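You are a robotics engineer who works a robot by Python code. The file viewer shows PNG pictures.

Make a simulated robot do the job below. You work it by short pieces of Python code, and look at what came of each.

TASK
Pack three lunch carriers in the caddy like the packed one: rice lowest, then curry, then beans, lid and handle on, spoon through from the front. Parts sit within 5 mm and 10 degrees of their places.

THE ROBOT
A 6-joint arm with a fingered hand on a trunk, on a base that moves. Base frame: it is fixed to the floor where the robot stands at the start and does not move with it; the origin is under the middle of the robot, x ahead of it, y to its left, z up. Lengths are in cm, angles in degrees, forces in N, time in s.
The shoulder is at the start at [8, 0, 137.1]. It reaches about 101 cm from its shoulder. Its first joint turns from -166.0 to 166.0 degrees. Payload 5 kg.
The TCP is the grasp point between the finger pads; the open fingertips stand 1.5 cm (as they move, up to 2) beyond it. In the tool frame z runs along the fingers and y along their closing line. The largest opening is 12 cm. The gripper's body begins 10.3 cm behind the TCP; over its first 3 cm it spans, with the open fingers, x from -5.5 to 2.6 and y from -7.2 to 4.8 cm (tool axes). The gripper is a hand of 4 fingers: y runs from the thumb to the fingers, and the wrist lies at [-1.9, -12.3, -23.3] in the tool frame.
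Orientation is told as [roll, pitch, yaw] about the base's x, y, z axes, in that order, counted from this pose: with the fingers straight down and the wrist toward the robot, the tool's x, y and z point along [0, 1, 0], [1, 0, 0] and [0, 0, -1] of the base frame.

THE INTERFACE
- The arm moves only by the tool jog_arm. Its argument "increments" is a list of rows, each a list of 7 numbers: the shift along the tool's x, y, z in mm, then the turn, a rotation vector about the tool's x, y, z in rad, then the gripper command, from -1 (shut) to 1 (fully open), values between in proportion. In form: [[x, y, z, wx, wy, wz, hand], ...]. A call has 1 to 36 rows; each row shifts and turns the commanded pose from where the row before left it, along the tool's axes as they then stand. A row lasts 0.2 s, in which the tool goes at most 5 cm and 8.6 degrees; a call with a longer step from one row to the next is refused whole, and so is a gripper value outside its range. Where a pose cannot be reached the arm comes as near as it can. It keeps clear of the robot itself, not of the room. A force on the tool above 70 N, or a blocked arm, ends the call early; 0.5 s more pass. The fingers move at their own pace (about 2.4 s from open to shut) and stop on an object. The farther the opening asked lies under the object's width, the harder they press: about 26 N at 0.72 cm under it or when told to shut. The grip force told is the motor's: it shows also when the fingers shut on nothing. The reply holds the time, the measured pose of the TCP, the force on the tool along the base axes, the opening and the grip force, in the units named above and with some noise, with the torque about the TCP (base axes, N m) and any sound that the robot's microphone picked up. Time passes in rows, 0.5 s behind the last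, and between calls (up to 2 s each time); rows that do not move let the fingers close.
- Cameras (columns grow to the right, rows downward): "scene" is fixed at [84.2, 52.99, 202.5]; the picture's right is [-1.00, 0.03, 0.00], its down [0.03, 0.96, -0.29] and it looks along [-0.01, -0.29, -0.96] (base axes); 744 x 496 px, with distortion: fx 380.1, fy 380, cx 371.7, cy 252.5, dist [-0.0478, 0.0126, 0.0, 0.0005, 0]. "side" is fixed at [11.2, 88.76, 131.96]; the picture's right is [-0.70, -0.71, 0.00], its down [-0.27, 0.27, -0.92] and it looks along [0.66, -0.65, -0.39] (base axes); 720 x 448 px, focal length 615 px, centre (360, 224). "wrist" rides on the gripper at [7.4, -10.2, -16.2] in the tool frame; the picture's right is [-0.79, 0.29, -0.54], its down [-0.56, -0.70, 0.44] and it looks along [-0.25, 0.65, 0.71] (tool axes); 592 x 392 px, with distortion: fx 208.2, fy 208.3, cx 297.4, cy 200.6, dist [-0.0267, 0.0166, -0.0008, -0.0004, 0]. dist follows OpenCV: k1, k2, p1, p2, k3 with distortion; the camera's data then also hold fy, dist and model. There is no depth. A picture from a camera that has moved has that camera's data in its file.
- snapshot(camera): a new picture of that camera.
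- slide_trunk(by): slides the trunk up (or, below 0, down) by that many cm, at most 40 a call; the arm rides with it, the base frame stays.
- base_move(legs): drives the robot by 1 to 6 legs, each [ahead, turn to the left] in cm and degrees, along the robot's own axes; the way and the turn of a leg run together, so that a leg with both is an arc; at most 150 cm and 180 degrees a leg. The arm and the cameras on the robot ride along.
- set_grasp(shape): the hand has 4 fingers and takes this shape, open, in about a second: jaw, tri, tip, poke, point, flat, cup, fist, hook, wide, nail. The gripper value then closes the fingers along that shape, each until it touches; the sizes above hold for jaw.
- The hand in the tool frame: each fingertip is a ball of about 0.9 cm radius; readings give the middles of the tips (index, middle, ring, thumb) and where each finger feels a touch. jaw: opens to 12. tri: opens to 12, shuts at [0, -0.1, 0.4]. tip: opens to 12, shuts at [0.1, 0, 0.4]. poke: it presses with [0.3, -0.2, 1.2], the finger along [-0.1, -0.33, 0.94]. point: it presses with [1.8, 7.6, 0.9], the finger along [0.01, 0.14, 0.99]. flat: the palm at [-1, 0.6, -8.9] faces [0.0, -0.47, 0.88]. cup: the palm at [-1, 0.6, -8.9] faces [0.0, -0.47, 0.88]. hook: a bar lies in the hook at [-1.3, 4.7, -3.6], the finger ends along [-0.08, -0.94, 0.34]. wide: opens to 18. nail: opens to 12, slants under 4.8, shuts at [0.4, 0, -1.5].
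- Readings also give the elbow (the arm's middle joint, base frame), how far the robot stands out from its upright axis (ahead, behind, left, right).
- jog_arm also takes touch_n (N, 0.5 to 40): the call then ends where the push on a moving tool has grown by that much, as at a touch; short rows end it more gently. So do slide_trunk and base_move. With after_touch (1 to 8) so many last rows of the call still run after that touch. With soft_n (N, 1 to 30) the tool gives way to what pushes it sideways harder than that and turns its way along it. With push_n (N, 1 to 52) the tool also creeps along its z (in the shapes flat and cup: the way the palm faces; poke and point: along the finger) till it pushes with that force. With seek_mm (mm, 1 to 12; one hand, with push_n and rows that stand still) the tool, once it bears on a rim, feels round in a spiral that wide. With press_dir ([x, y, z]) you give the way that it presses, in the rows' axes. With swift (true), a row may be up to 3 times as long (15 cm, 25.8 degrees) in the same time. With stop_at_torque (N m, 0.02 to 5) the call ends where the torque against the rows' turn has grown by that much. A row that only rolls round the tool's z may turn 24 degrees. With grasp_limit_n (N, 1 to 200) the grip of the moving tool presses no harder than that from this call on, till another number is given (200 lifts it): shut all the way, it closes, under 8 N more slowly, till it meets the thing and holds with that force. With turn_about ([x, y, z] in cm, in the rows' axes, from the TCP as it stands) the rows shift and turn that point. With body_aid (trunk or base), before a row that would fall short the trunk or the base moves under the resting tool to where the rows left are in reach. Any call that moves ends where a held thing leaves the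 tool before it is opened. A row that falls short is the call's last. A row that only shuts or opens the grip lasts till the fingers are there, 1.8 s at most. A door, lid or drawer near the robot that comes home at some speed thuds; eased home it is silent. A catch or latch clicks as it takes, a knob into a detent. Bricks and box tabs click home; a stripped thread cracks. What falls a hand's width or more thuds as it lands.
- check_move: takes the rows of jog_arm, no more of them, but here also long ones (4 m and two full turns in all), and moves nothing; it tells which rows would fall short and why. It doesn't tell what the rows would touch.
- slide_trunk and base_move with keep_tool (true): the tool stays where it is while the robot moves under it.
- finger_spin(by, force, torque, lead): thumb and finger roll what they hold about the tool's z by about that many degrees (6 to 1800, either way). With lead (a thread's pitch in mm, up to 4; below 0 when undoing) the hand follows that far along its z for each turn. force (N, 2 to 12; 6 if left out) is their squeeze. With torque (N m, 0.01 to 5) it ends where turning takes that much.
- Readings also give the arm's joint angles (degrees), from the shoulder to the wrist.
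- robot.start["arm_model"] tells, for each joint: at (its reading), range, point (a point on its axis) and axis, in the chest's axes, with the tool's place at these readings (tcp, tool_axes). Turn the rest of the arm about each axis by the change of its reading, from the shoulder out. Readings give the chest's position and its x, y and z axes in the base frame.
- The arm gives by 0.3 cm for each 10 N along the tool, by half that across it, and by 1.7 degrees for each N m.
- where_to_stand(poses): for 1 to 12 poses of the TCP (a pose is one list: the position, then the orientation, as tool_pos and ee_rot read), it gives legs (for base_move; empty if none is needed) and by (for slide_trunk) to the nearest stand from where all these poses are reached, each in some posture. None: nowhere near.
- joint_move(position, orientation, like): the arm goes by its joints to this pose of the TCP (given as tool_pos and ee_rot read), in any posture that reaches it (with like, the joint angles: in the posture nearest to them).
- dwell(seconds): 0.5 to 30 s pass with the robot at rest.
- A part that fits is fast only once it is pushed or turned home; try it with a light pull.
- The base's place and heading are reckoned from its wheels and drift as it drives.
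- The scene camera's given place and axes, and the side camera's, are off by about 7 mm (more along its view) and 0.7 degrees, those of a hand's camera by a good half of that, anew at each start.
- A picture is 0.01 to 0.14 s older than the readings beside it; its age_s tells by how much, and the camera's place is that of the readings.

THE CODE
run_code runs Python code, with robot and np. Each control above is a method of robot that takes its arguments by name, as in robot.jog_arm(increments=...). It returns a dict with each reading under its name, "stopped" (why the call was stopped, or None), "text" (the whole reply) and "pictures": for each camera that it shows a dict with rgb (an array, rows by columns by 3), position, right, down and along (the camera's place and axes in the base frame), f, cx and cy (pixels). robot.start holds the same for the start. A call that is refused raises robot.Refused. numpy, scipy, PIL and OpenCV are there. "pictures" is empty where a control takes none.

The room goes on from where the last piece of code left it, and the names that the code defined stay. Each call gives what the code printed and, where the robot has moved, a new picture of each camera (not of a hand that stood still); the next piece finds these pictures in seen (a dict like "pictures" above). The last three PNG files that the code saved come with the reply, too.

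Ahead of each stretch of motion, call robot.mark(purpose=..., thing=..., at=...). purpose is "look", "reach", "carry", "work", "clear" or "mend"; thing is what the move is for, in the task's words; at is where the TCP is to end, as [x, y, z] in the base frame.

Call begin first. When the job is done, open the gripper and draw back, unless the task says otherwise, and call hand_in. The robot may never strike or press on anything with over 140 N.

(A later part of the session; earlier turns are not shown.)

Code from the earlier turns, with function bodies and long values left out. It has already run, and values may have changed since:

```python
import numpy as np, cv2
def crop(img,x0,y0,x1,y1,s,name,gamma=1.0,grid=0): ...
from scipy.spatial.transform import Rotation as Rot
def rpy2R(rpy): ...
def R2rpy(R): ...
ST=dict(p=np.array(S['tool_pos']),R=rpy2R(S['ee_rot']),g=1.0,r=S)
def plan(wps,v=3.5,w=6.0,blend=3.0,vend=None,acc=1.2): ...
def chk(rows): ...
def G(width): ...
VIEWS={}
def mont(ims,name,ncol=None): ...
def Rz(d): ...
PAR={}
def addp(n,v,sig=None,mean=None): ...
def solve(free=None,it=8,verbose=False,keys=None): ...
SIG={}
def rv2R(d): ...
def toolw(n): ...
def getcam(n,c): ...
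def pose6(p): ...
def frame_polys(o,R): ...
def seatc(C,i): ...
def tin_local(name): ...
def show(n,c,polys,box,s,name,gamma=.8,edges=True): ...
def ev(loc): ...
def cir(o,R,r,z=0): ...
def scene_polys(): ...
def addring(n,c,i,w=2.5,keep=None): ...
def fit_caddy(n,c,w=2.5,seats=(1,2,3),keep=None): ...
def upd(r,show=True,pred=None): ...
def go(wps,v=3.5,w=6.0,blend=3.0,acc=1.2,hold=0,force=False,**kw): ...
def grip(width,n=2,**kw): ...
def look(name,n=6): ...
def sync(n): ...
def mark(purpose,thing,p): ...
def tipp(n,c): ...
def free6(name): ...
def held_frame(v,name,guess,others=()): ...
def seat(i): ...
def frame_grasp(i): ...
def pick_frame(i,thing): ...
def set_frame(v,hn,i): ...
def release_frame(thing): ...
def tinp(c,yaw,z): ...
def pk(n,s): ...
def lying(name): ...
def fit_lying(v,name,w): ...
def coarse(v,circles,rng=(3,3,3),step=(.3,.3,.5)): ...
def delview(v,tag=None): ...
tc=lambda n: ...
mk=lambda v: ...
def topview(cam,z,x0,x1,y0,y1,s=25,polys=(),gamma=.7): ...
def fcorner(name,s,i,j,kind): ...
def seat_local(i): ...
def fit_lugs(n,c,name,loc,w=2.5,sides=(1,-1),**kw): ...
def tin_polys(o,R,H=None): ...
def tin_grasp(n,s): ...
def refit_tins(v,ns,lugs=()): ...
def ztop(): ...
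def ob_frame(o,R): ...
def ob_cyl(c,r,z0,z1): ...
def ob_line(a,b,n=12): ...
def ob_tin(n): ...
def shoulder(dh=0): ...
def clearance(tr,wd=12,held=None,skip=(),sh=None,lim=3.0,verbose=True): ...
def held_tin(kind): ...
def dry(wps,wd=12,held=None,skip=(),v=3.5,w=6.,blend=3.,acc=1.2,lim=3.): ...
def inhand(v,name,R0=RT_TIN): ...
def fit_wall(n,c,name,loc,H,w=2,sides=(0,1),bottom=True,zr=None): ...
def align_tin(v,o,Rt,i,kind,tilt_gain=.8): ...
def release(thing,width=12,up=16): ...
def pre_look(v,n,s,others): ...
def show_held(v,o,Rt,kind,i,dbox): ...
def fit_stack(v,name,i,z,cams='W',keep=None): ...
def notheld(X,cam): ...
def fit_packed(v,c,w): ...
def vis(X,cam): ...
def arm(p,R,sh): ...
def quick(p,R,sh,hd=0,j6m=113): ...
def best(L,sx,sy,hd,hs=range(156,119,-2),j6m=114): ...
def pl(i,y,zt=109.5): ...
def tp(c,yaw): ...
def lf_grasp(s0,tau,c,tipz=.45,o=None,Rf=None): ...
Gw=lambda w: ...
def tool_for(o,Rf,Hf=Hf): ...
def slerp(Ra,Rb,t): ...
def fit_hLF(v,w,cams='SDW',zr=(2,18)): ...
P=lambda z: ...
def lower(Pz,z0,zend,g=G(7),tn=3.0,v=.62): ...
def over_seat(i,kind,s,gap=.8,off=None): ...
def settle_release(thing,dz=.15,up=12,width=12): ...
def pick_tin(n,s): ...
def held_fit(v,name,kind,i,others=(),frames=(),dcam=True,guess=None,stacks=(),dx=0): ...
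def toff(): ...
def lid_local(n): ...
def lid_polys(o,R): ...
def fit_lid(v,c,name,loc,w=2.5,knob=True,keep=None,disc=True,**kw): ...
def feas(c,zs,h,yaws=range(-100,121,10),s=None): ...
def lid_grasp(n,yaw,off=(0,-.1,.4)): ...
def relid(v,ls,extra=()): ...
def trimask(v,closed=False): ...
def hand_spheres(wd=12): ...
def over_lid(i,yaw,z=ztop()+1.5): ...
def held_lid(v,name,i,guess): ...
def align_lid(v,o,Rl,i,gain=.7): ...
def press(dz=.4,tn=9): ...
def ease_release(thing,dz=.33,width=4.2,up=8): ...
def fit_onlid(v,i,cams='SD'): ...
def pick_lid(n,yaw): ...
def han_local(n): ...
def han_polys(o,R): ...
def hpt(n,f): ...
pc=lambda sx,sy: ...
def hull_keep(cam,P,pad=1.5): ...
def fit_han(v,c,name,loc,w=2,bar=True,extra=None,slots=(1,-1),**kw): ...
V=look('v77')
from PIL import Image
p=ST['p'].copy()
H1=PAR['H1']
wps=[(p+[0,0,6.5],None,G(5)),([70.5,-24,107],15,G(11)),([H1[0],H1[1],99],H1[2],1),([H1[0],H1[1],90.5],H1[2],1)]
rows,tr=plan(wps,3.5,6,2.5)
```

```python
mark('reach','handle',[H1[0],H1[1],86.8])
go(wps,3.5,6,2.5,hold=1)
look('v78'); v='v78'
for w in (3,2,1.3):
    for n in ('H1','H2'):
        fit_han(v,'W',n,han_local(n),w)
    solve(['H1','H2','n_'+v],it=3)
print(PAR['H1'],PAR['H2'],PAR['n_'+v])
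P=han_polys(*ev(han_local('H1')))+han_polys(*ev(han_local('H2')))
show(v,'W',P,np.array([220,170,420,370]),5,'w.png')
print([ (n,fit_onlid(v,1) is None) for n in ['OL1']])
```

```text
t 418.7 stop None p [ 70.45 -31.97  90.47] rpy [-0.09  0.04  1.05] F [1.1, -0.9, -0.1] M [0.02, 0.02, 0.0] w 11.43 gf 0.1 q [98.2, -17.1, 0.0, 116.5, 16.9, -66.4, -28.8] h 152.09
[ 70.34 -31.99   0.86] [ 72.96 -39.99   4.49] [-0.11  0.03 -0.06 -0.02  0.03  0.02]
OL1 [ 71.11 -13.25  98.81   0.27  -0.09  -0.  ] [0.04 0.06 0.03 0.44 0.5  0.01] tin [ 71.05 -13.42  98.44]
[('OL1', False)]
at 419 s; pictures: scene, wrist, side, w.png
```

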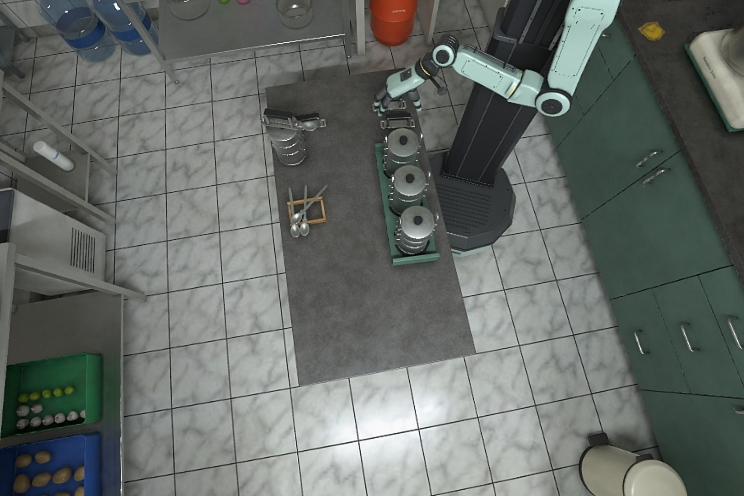

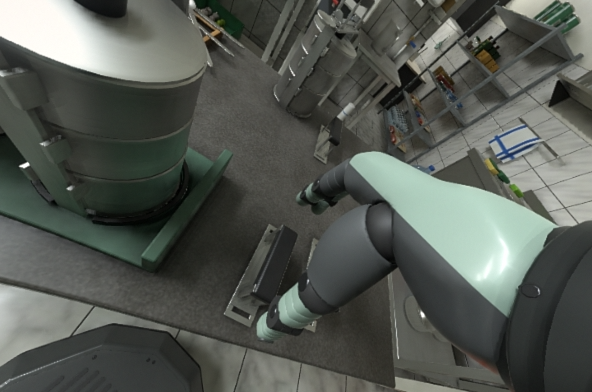

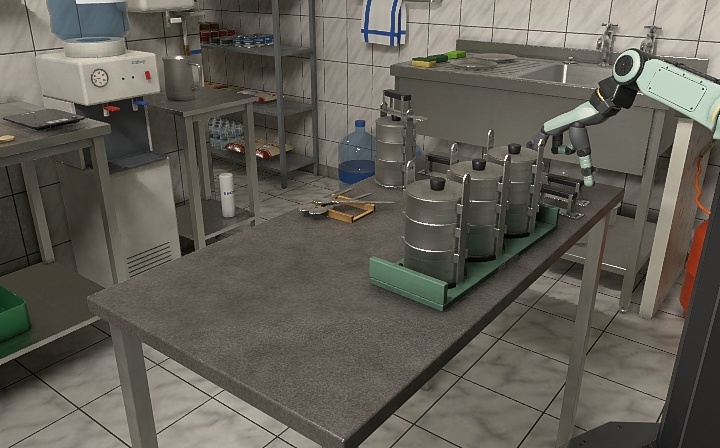

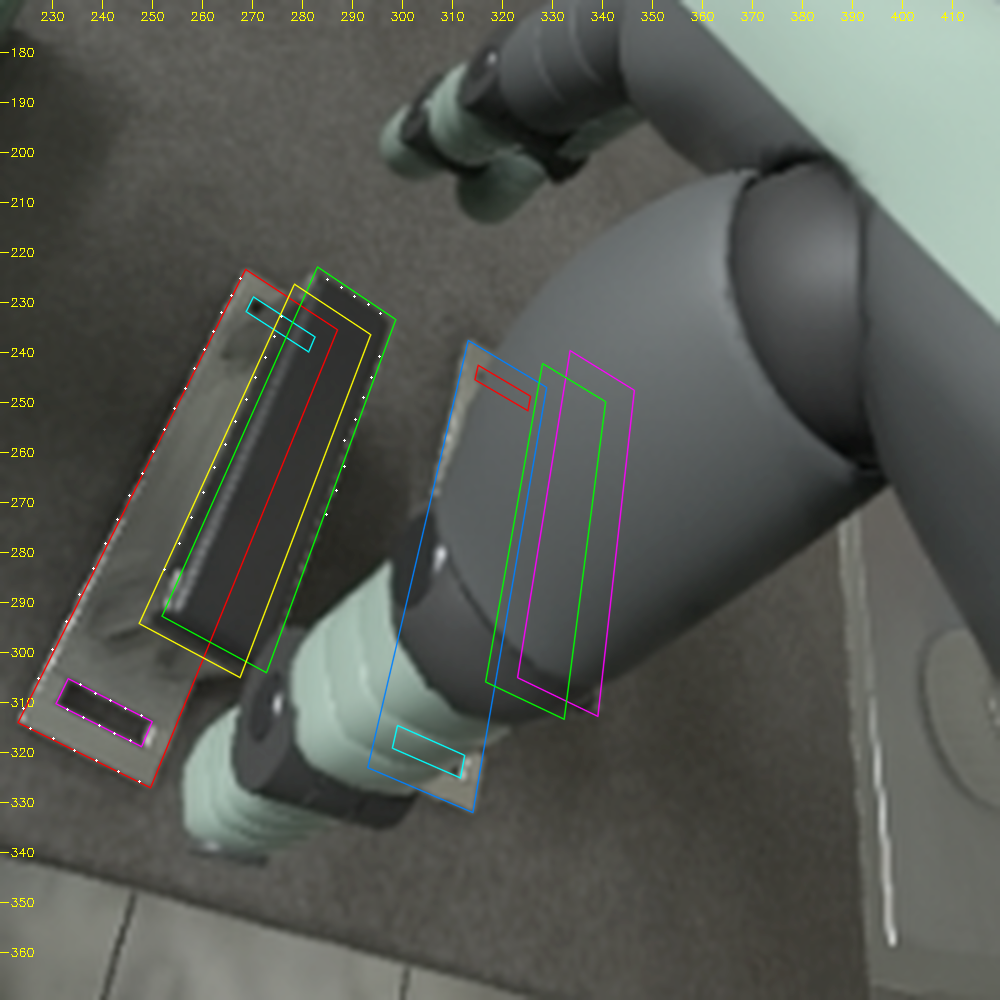

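```python
sync('v78'); H1=PAR['H1']
go([([H1[0],H1[1],86.72],H1[2],G(10.4))],v=2,touch_n=6)
r=grip(7.5,3,grasp_limit_n=13)
look('v79')
```

```text
t 420.7 stop None p [ 70.52 -31.99  86.99] rpy [-0.18 -0.34  0.75] F [-1.2, -0.4, 0.0] M [0.03, -0.01, -0.03] w 10.17 gf 0.1 q [98.2, -17.4, 0.0, 110.7, 17.8, -60.1, -30.6] h 152.09
    touch: [-, -, -, [-0.03, -4.15, 0.5]]
t 422.7 stop None p [ 70.51 -31.98  86.97] rpy [-0.16 -0.32  0.74] F [-0.6, 0.2, 0.2] M [-0.02, 0.01, 0.03] w 8.55 gf 13.4 q [98.2, -17.5, 0.0, 110.7, 17.8, -60.1, -30.5] h 152.09
    mean force: [-0.09, -0.16, -0.13] | touch: [[1.09, 4.38, 0.51], [-1.1, 4.33, 0.46], -, [-0.03, -4.35, 0.4]]
   tips [[1.1, 4.97, 0.52], [-1.06, 5.07, 0.38], [-3.25, -0.55, -7.74], [0.02, -5.13, 0.34]]
at 423 s; pictures: scene, wrist, side
```

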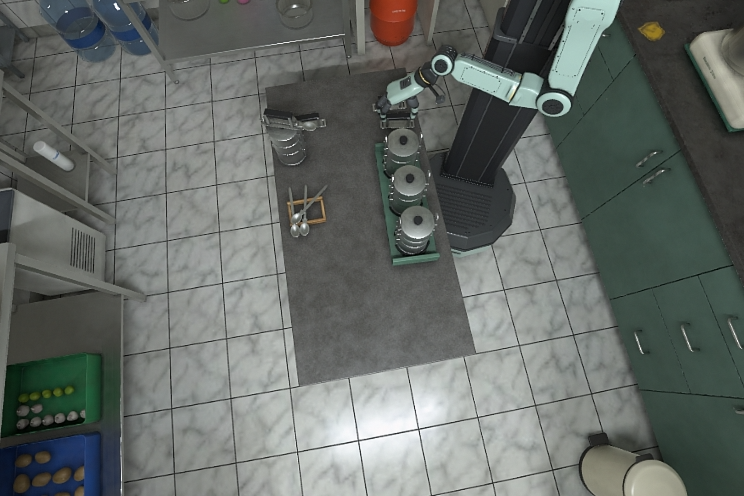

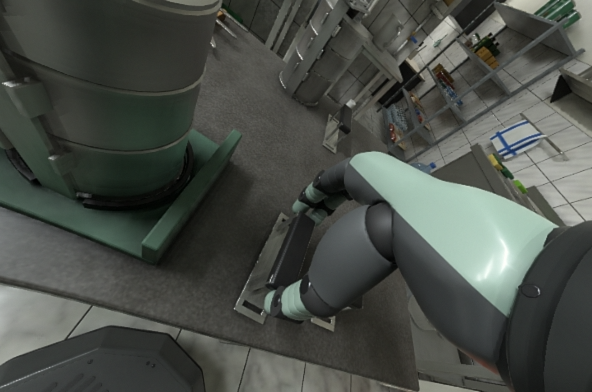

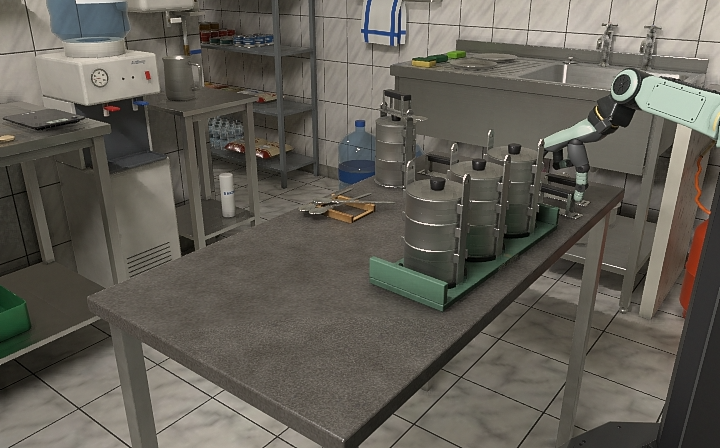

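```python
RT_H=rpy2R([0,0,0]).T   # handle axes in the tool frame
def hanmask(v):
    m=np.zeros((392,592),np.uint8)
    P=[(289,203),(300,186),(348,148),(592,148),(592,392),(440,392),(402,282),(335,314),(305,324),(268,318),(262,296),(278,286),(298,279),(306,262),(316,232),(308,220),(296,214)]
    cv2.fillPoly(m,[np.array(P,np.int32)],1); VIEWS[v]['mask']=m
v='v79'; hanmask(v)
p,R=toolw(v); o,Rh=ev(han_local('H1'))
addp('hH1',np.r_[R.T@(o-p),0,0,0],[.3,.3,.3,2,2,2])
loc=inhand(v,'hH1',RT_H)
for w in (3,2,1.3):
    fit_han(v,'W','hH1',loc,w,slots=(-1,))
    solve(['hH1'],it=3)
print(PAR['hH1'],SIG['hH1']); o,Rh=ev(loc); print(o,Rot.from_matrix(Rh).as_rotvec(degrees=True))
show(v,'W',han_polys(o,Rh),np.array([220,185,360,335]),6,'w.png')
```

```text
[ 0.06 -0.37  5.15 -0.76  2.01  0.73] [0.05 0.05 0.17 1.61 0.49 0.56]
[ 70.15 -31.93  81.8 ] [ 1.87 -1.05 -0.  ]
at 423 s; pictures: w.png
```

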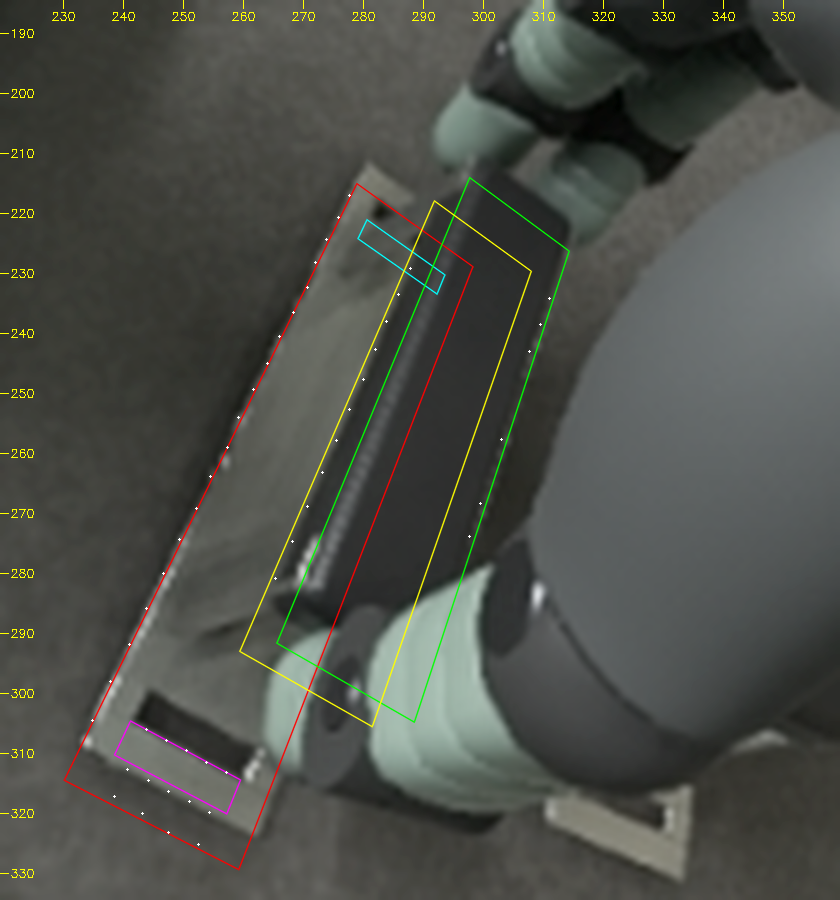

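```python
addp('hH1',[0,0.15,5.05,0,0,0],[.3,.4,.3,2,2,2])
def fit_han2(v,c,name,loc,w,**kw):
    fit_han(v,c,name,loc,w,**kw)
    # the short piece of the far plate end that shows beside the bar
for w in (3,2,1.3):
    fit_han(v,'W','hH1',loc,w,slots=(-1,))
    solve(['hH1'],it=3)
print(PAR['hH1'],SIG['hH1']); o,Rh=ev(loc); print(o,Rot.from_matrix(Rh).as_rotvec(degrees=True))
show(v,'W',han_polys(o,Rh),np.array([220,185,360,335]),6,'w.png')
```

```text
[ 0.07  0.15  5.09 -0.42  1.94  0.83] [0.05 0.05 0.16 1.46 0.48 0.5 ]
[ 70.67 -31.91  81.87] [ 1.8  -0.72 -0.09]
at 423 s; pictures: w.png
```

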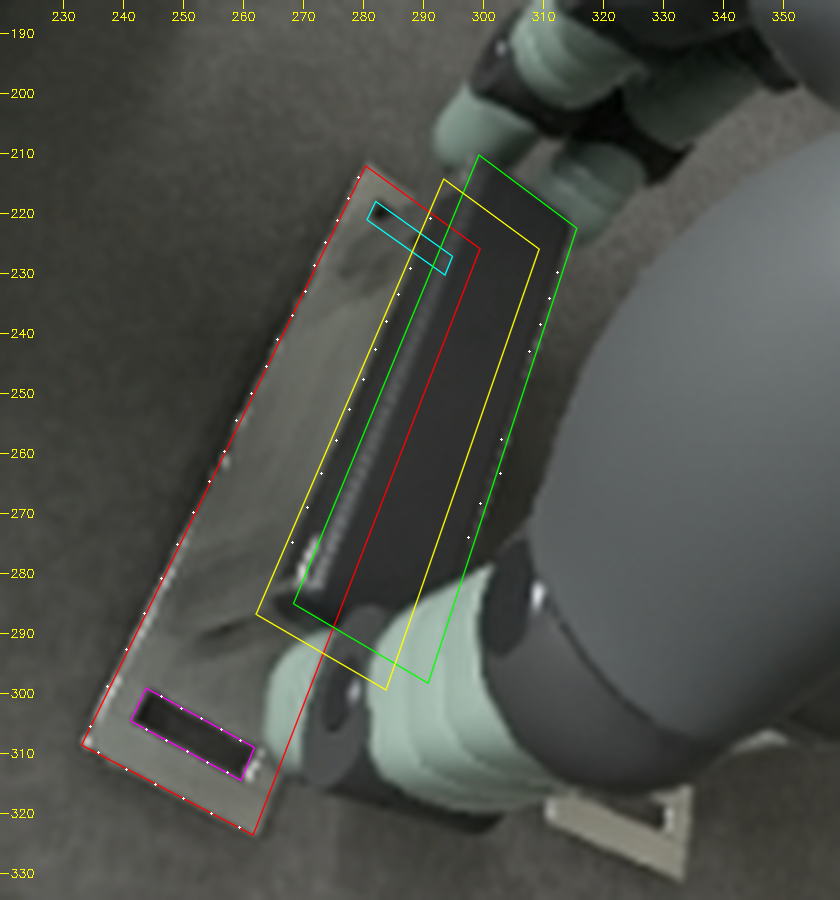

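```python
def han_target(v,name,i,z,gain=.7):
    p,R=toolw(v); o,Rh=ev(inhand(v,name,RT_H)); g=PAR[f'G{i}']
    yaw=np.degrees(np.arctan2(Rh[1,0],Rh[0,0])); dR=Rz(g[2]-yaw)@rv2R(np.degrees(np.cross(Rh[:,2],[0,0,1]))*gain)
    return np.r_[g[:2],z]+dR@(p-o),dR@R
def held_han(name):
    h=PAR[name]; Rl=rv2R(h[3:])@RT_H
    return np.array([h[:3]+Rl@[x,y,z] for x in np.linspace(-6.3,6.3,9) for y in(-1.67,0,1.67) for z in(-.2,)])
print(PAR['G1'],ztop())
sync('v79'); pt,Rt=han_target('v79','hH1',1,103.45); p=ST['p'].copy()
wps=[(p+[0,0,8],None,None),([70.8,-27,108],Rt,None),([pt[0],pt[1]-4,110.3],Rt,None),(pt+[0,0,1.5],Rt,None),(pt,Rt,None)]
tr=dry(wps,8.6,held_han('hH1'),skip=('handles',),blend=2.)
for a,R in tr: print(a.round(1),R2rpy(R).round(0))
```

```text
[ 71.14 -13.57   4.46] 102.65845115886665
rows 14 j6 max 101 (row 10) reach max 48.5 al min -12 | {('held', 'table'): (0.3, 0), ('held', 'G1'): (0.9, 13), ('held', 'S1'): (2.9, 13)}
   every row is in reach
[ 70.5 -32.   87.6] [-0. -0.  1.]
[ 70.5 -32.   89.5] [-0. -0.  1.]
[ 70.5 -32.   92.5] [-0. -0.  1.]
[ 70.5 -31.6  95.9] [-0. -0.  1.]
[ 70.6 -30.4  99.1] [-1. -0.  2.]
[ 70.7 -29.2 102.3] [-1. -0.  3.]
[ 70.7 -27.9 105.5] [-1.  0.  4.]
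[ 70.8 -25.9 108.2] [-1.  0.  5.]
[ 70.9 -22.6 109.1] [-1.  0.  5.]
[ 71.  -19.3 109.9] [-1.  0.  5.]
[ 71.  -16.4 110.2] [-1.  0.  5.]
[ 71.  -14.3 109.8] [-1.  0.  5.]
[ 71.  -13.5 109. ] [-1.  0.  5.]
[ 71.  -13.5 108.5] [-1.  0.  5.]
at 423 s; pictures: scene, wrist, side
```

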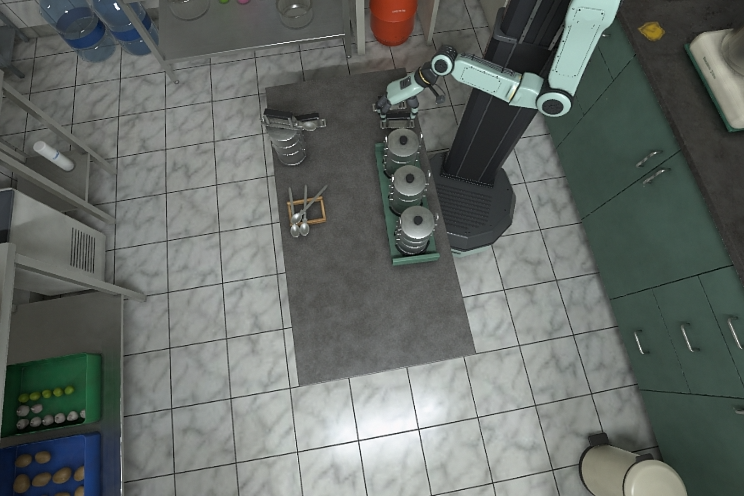

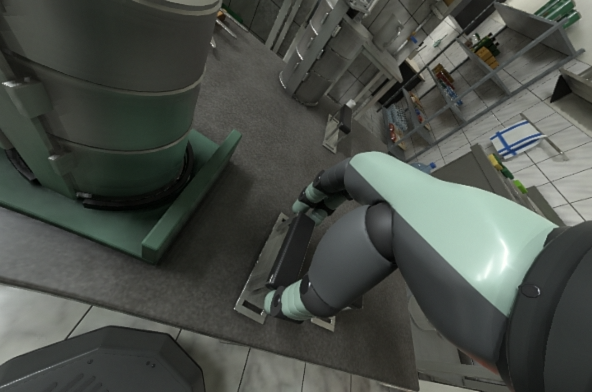

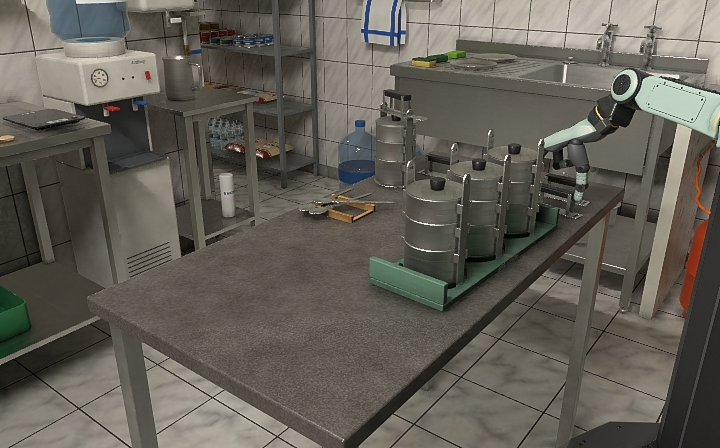

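```python
pt,Rt=han_target('v79','hH1',1,103.5,gain=0)
wps=[(p+[0,0,8],None,None),([70.8,-27,108],Rt,None),([pt[0],pt[1]-4,110.3],Rt,None),(pt+[0,0,1.5],Rt,None),(pt,Rt,None)]
mark('carry','handle',pt-[0,0,2.8])
go(wps,blend=2.,hold=1)
v='v80'; look(v); hanmask(v); loc=inhand(v,'hH1',RT_H)
o,Rh=ev(loc); P=han_polys(o,Rh)+frame_polys(*ev(seat_local(1)))
a=show(v,'W',P,np.array([200,185,360,345]),6,None); b=crop(VIEWS[v]['W'].img,200,185,360,345,6,None,.8,10); mont([a,b],'w.png')
```

```text
t 426.0 stop None p [ 70.97 -13.74 108.58] rpy [-0.04 -0.17  5.35] F [0.1, 0.0, -1.4] M [0.0, 0.0, 0.02] w 8.57 gf 13.6 q [58.7, -9.2, 0.0, 142.6, -5.2, -96.6, 6.4] h 152.09
    touch: [[1.06, 4.37, 0.51], [-1.11, 4.36, 0.37], -, [0.04, -4.43, 0.4]]
at 426 s; pictures: scene, wrist, side, w.png
```

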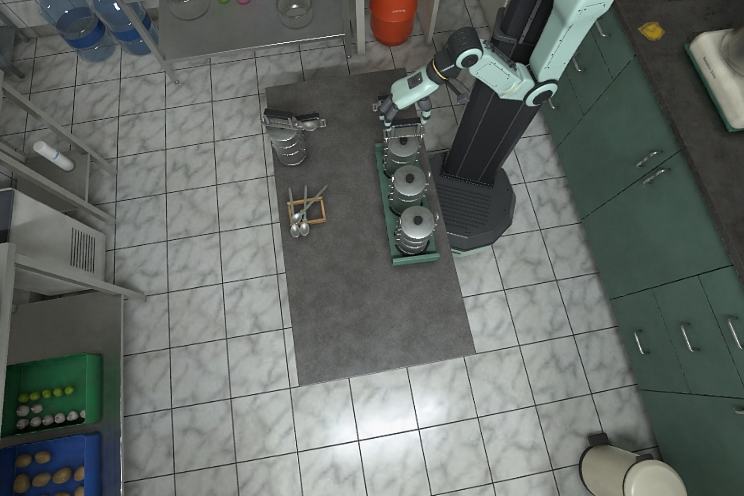

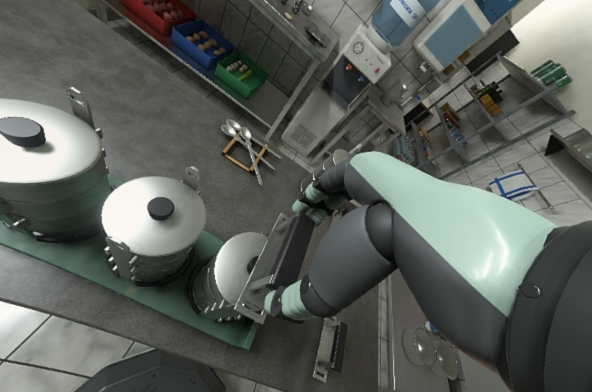

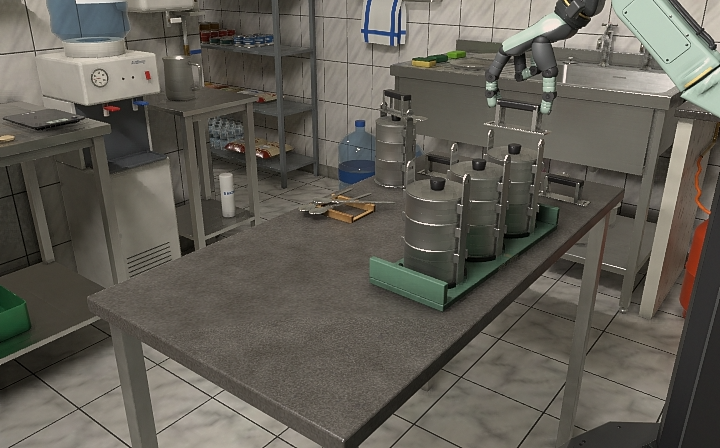

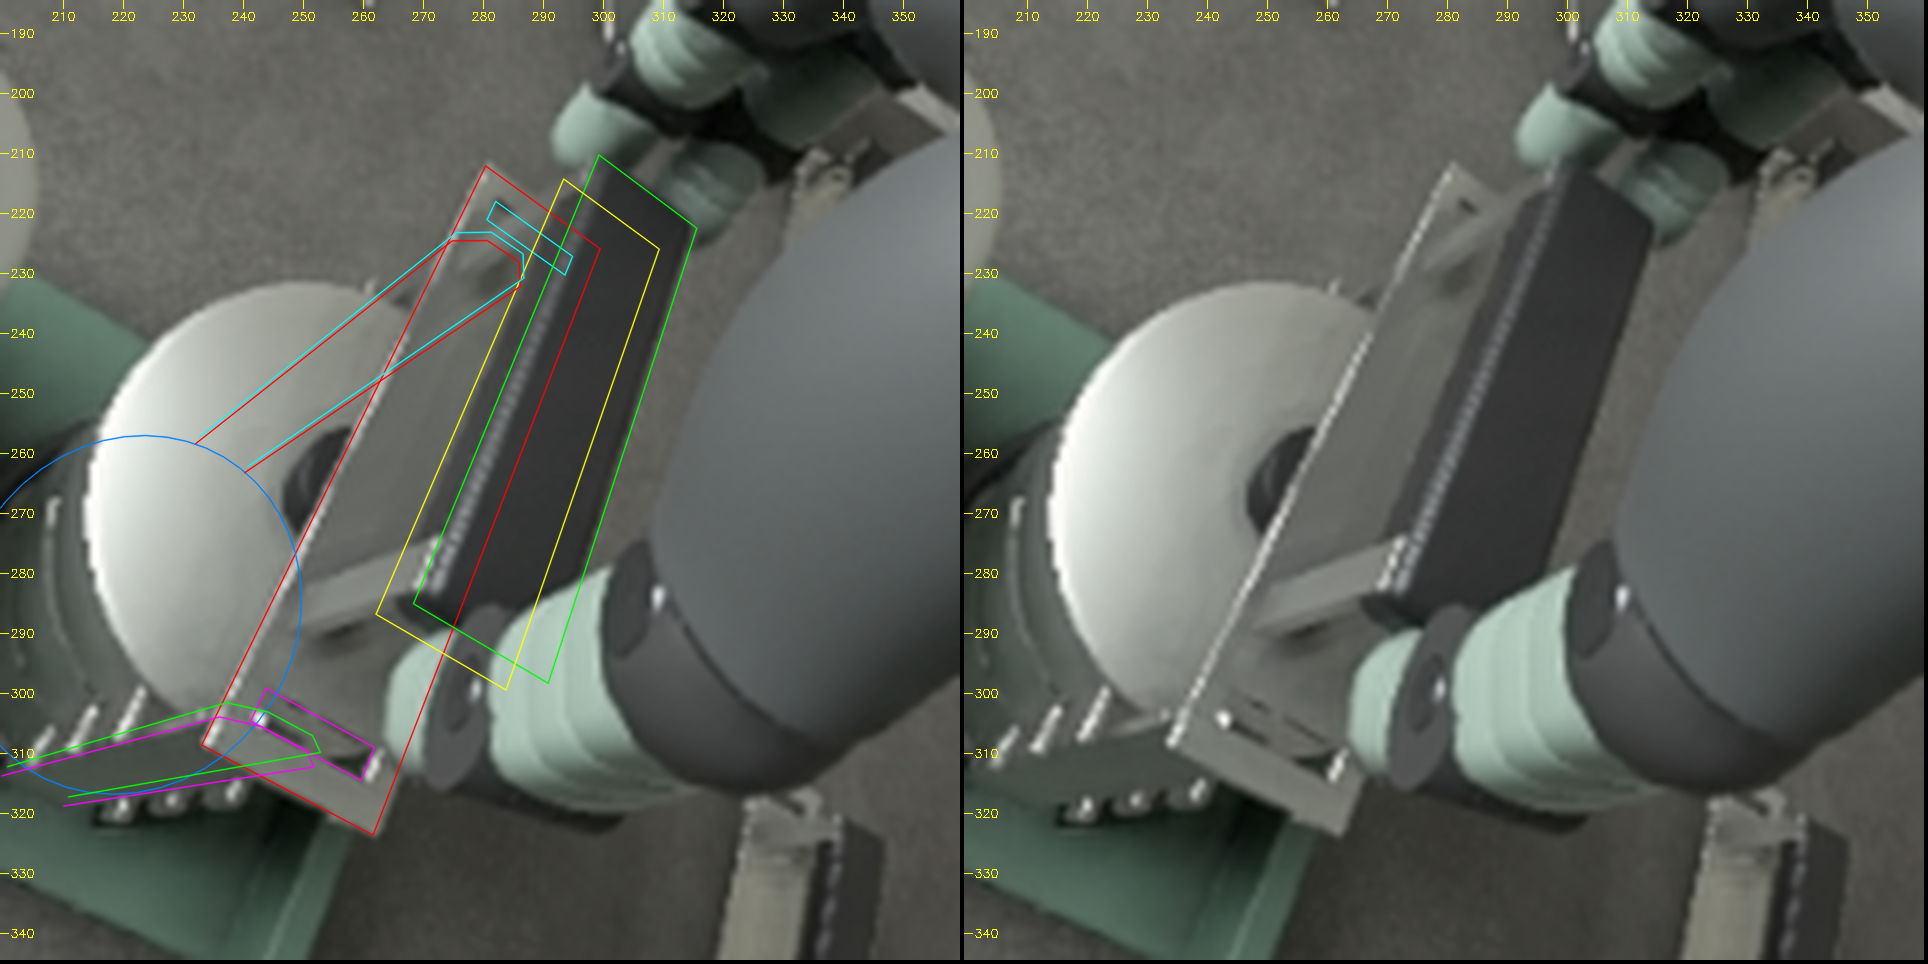

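```python
print(PAR['FD'],PAR['zs'])
def ol(i): return ([f'OL{i}'],lambda p:pose6(p))
o,Rh=ev(loc); print(o,PAR['G1'])
P=han_polys(o,Rh)
for i in(1,2,3): P+=frame_polys(*ev(seat_local(i)))[1:]+lid_polys(*ev(ol(i)))
show(v,'W',P,np.array([0,80,300,350]),4,'w.png')
a=show(v,'D',P,np.array([470,85,570,175]),9,None); b=crop(VIEWS[v]['D'].img,470,85,570,175,9,None,.8,10); mont([a,b],'d.png')
```

```text
[ 5.19  0.5   5.4   0.97  0.12 19.61] [83.05]
[ 71.12 -13.76 103.48] [ 71.14 -13.57   4.46]
at 426 s; pictures: w.png, d.png
```

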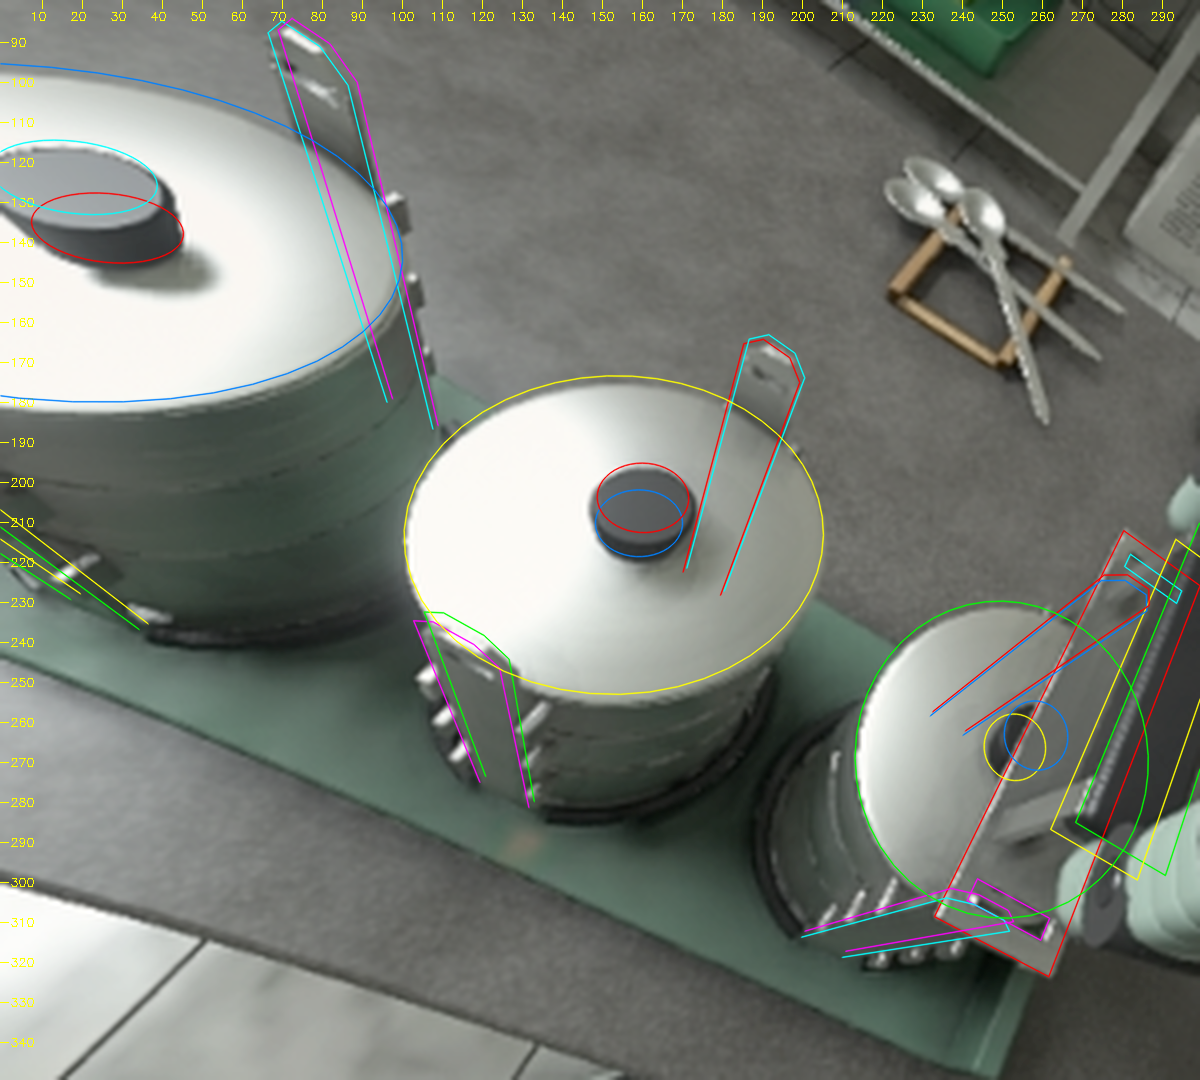

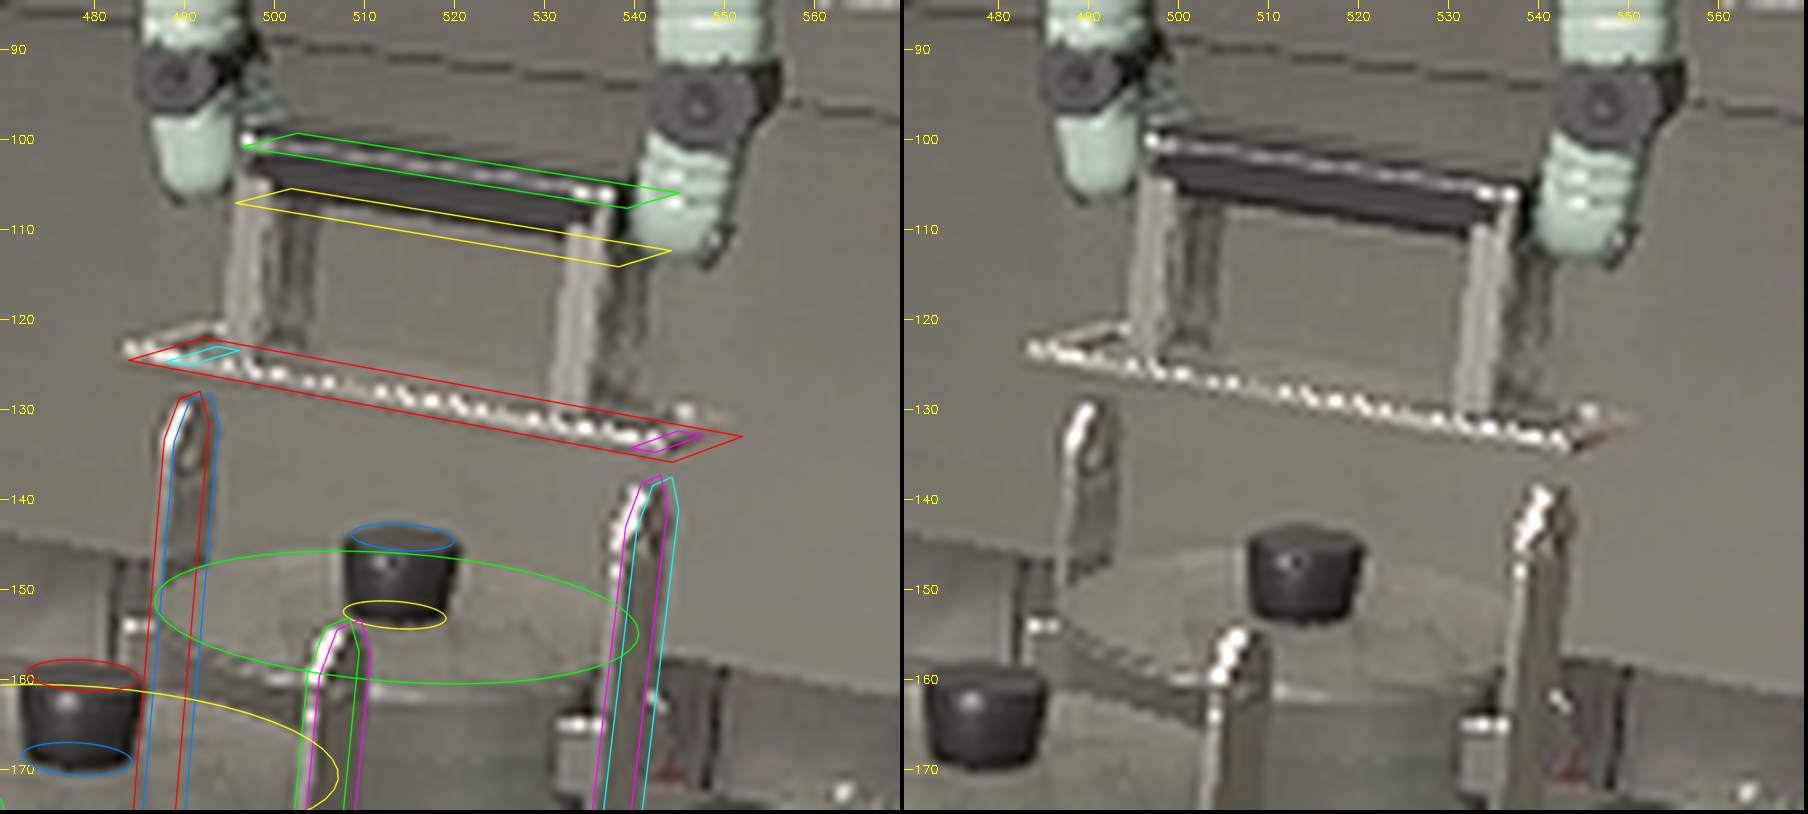

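```python
def refine_h(v,name,i,others=(1,2,3),it=(3,2,1.3),D=True):
    loc=inhand(v,name,RT_H); addp('n_'+v,PAR['n_'+v],[.2,.2,.2,.2,.2,.2],np.zeros(6))
    for w in it:
        cam=getcam(v,'W'); o,Rh=ev(loc); a,b=PAR['HD'][:2]
        kh=hull_keep(cam,np.vstack(han_polys(o,Rh)),2.5)
        for j in others: fit_lid(v,'W',f'OL{j}',ol(j),w,knob=False,keep=kh if j==i else None)
        fit_han(v,'W',name,loc,w,slots=())
        solve(['n_'+v,name],it=3)
    o,Rh=ev(loc); print('n',PAR['n_'+v],SIG['n_'+v],'h',PAR[name],'\n o',o,Rot.from_matrix(Rh).as_rotvec(degrees=True),'G',PAR[f'G{i}'],'OL',PAR[f'OL{i}'][:3]); return o,Rh
o,Rh=refine_h(v,'hH1',1)
P=han_polys(o,Rh)
for i in(1,2,3): P+=frame_polys(*ev(seat_local(i)))[1:]+lid_polys(*ev(ol(i)))
show(v,'W',P,np.array([0,80,300,350]),4,'w.png')
a=show(v,'D',P,np.array([470,85,570,175]),9,'d.png')
for i in (1,2,3): print(PAR[f'G{i}'],PAR[f'OL{i}'],PAR[f'sB{i}'])
```

```text
n [ 0.1   0.19  0.03  0.05 -0.21 -0.17] [0.04 0.03 0.07 0.15 0.18 0.09] h [ 0.13  0.11  4.94 -0.1   2.1   0.79] 
 o [ 71.19 -13.51 103.66] [ 2.21 -0.24  4.47] G [ 71.14 -13.57   4.46] OL [ 71.11 -13.25  98.81]
[ 71.14 -13.57   4.46] [ 71.11 -13.25  98.81   0.27  -0.09  -0.  ] [ 71.05 -13.42  98.44]
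[69.95 -0.09  3.38] [70.07 -0.08 98.79  0.23  0.14 -0.  ] [70.07 -0.15 98.46]
[68.74 13.32  4.35] [68.72 13.39 98.77 -0.44  0.14  0.  ] [68.71 13.31 98.43]
at 426 s; pictures: w.png, d.png
```

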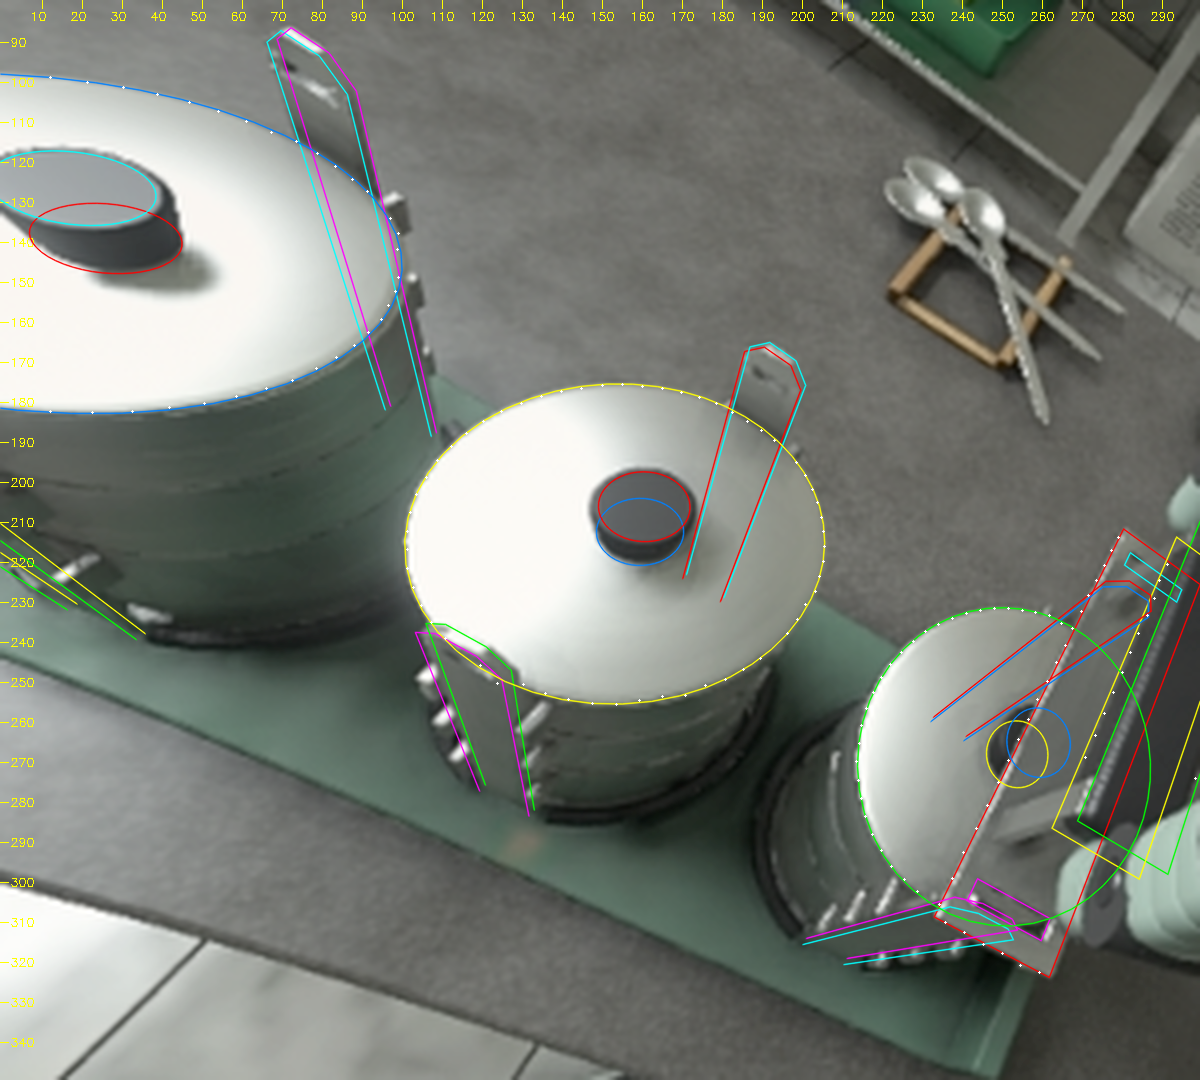

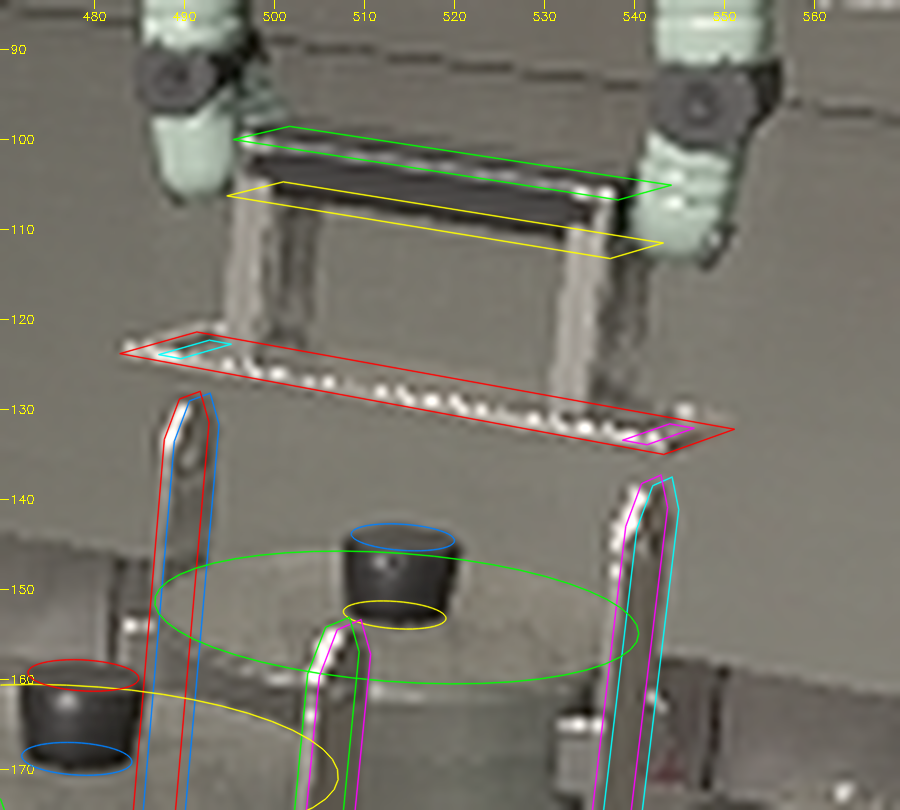

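```python
sync(v); p=ST['p'].copy(); d=np.array([-.03,.12,0])
r=go([(p+d+[0,0,-.6],None,None),(p+d+[0,0,-3.5],None,None)],v=.5,blend=.15,touch_n=2.5)
v='v81'; look(v); hanmask(v); o,Rh=ev(inhand(v,'hH1',RT_H)); print(o)
P=han_polys(o,Rh)+frame_polys(*ev(seat_local(1)))[1:]
a=crop(VIEWS[v]['W'].img,200,185,360,345,5,None,.8,10); b=crop(VIEWS[v]['D'].img,470,95,570,175,10,None,.8,10); mont([a,b],'w.png')
```

```text
t 428.3 stop stopped in row 8: the force on the tool changed by as much as was asked; the commanded pose now lies on the row's line, as far along as the tool got p [ 70.96 -13.81 105.48] rpy [ 0.04 -0.04  5.4 ] F [-0.1, -0.6, -0.6] M [0.01, 0.0, -0.01] w 8.53 gf 13.1 q [58.3, -12.2, 0.0, 139.0, -5.4, -90.1, 7.3] h 152.09
    touch: [[1.11, 4.34, 0.5], [-1.15, 4.45, 0.47], -, [-0.01, -4.47, 0.4]] | stopped in row 8: the force on the tool changed by as much as was asked; the commanded pose now lies on the row's line, as far along as the tool got
[ 71.06 -13.67 100.54]
at 428 s; pictures: scene, wrist, side
```

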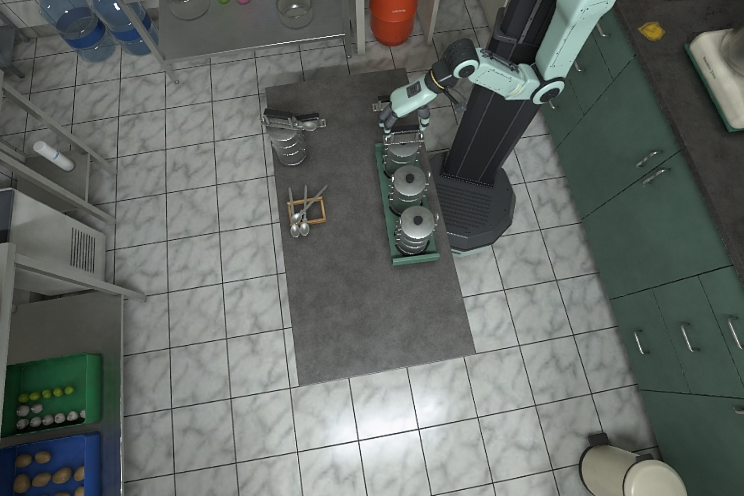

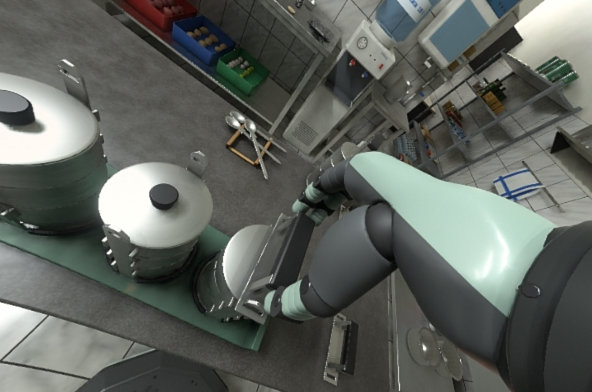

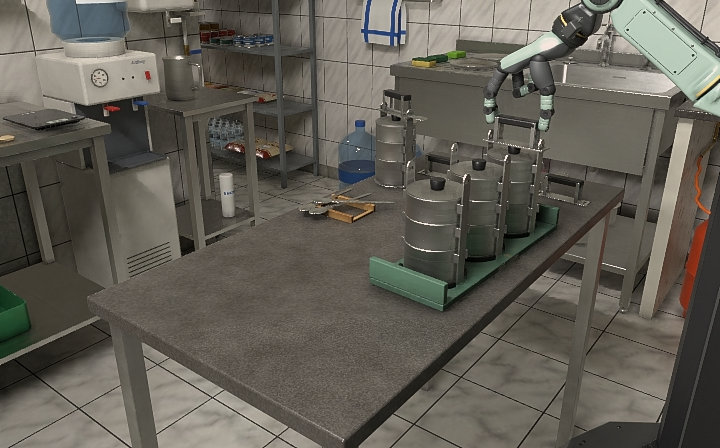

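```python
a=crop(VIEWS[v]['W'].img,200,185,360,345,5,None,.8,10); b=crop(VIEWS[v]['D'].img,470,95,570,175,10,None,.8,10); mont([a,b],'w2.png')
o,Rh=refine_h(v,'hH1',1)
```

```text
n [ 0.09  0.28  0.    0.04 -0.19 -0.19] [0.04 0.02 0.06 0.14 0.18 0.09] h [0.11 0.1  4.92 0.06 1.82 0.88] 
 o [ 71.16 -13.4  100.56] [ 1.89 -0.09  4.33] G [ 71.14 -13.57   4.46] OL [ 71.11 -13.25  98.81]
at 428 s; pictures: none, as the robot has not moved
```

```python
a=crop(VIEWS[v]['W'].img,200,185,360,345,5,None,.8,10); b=crop(VIEWS[v]['D'].img,475,95,565,175,10,None,.8,10); mont([a,b],'w2.png')
```

```text
at 428 s; pictures: w2.png
```

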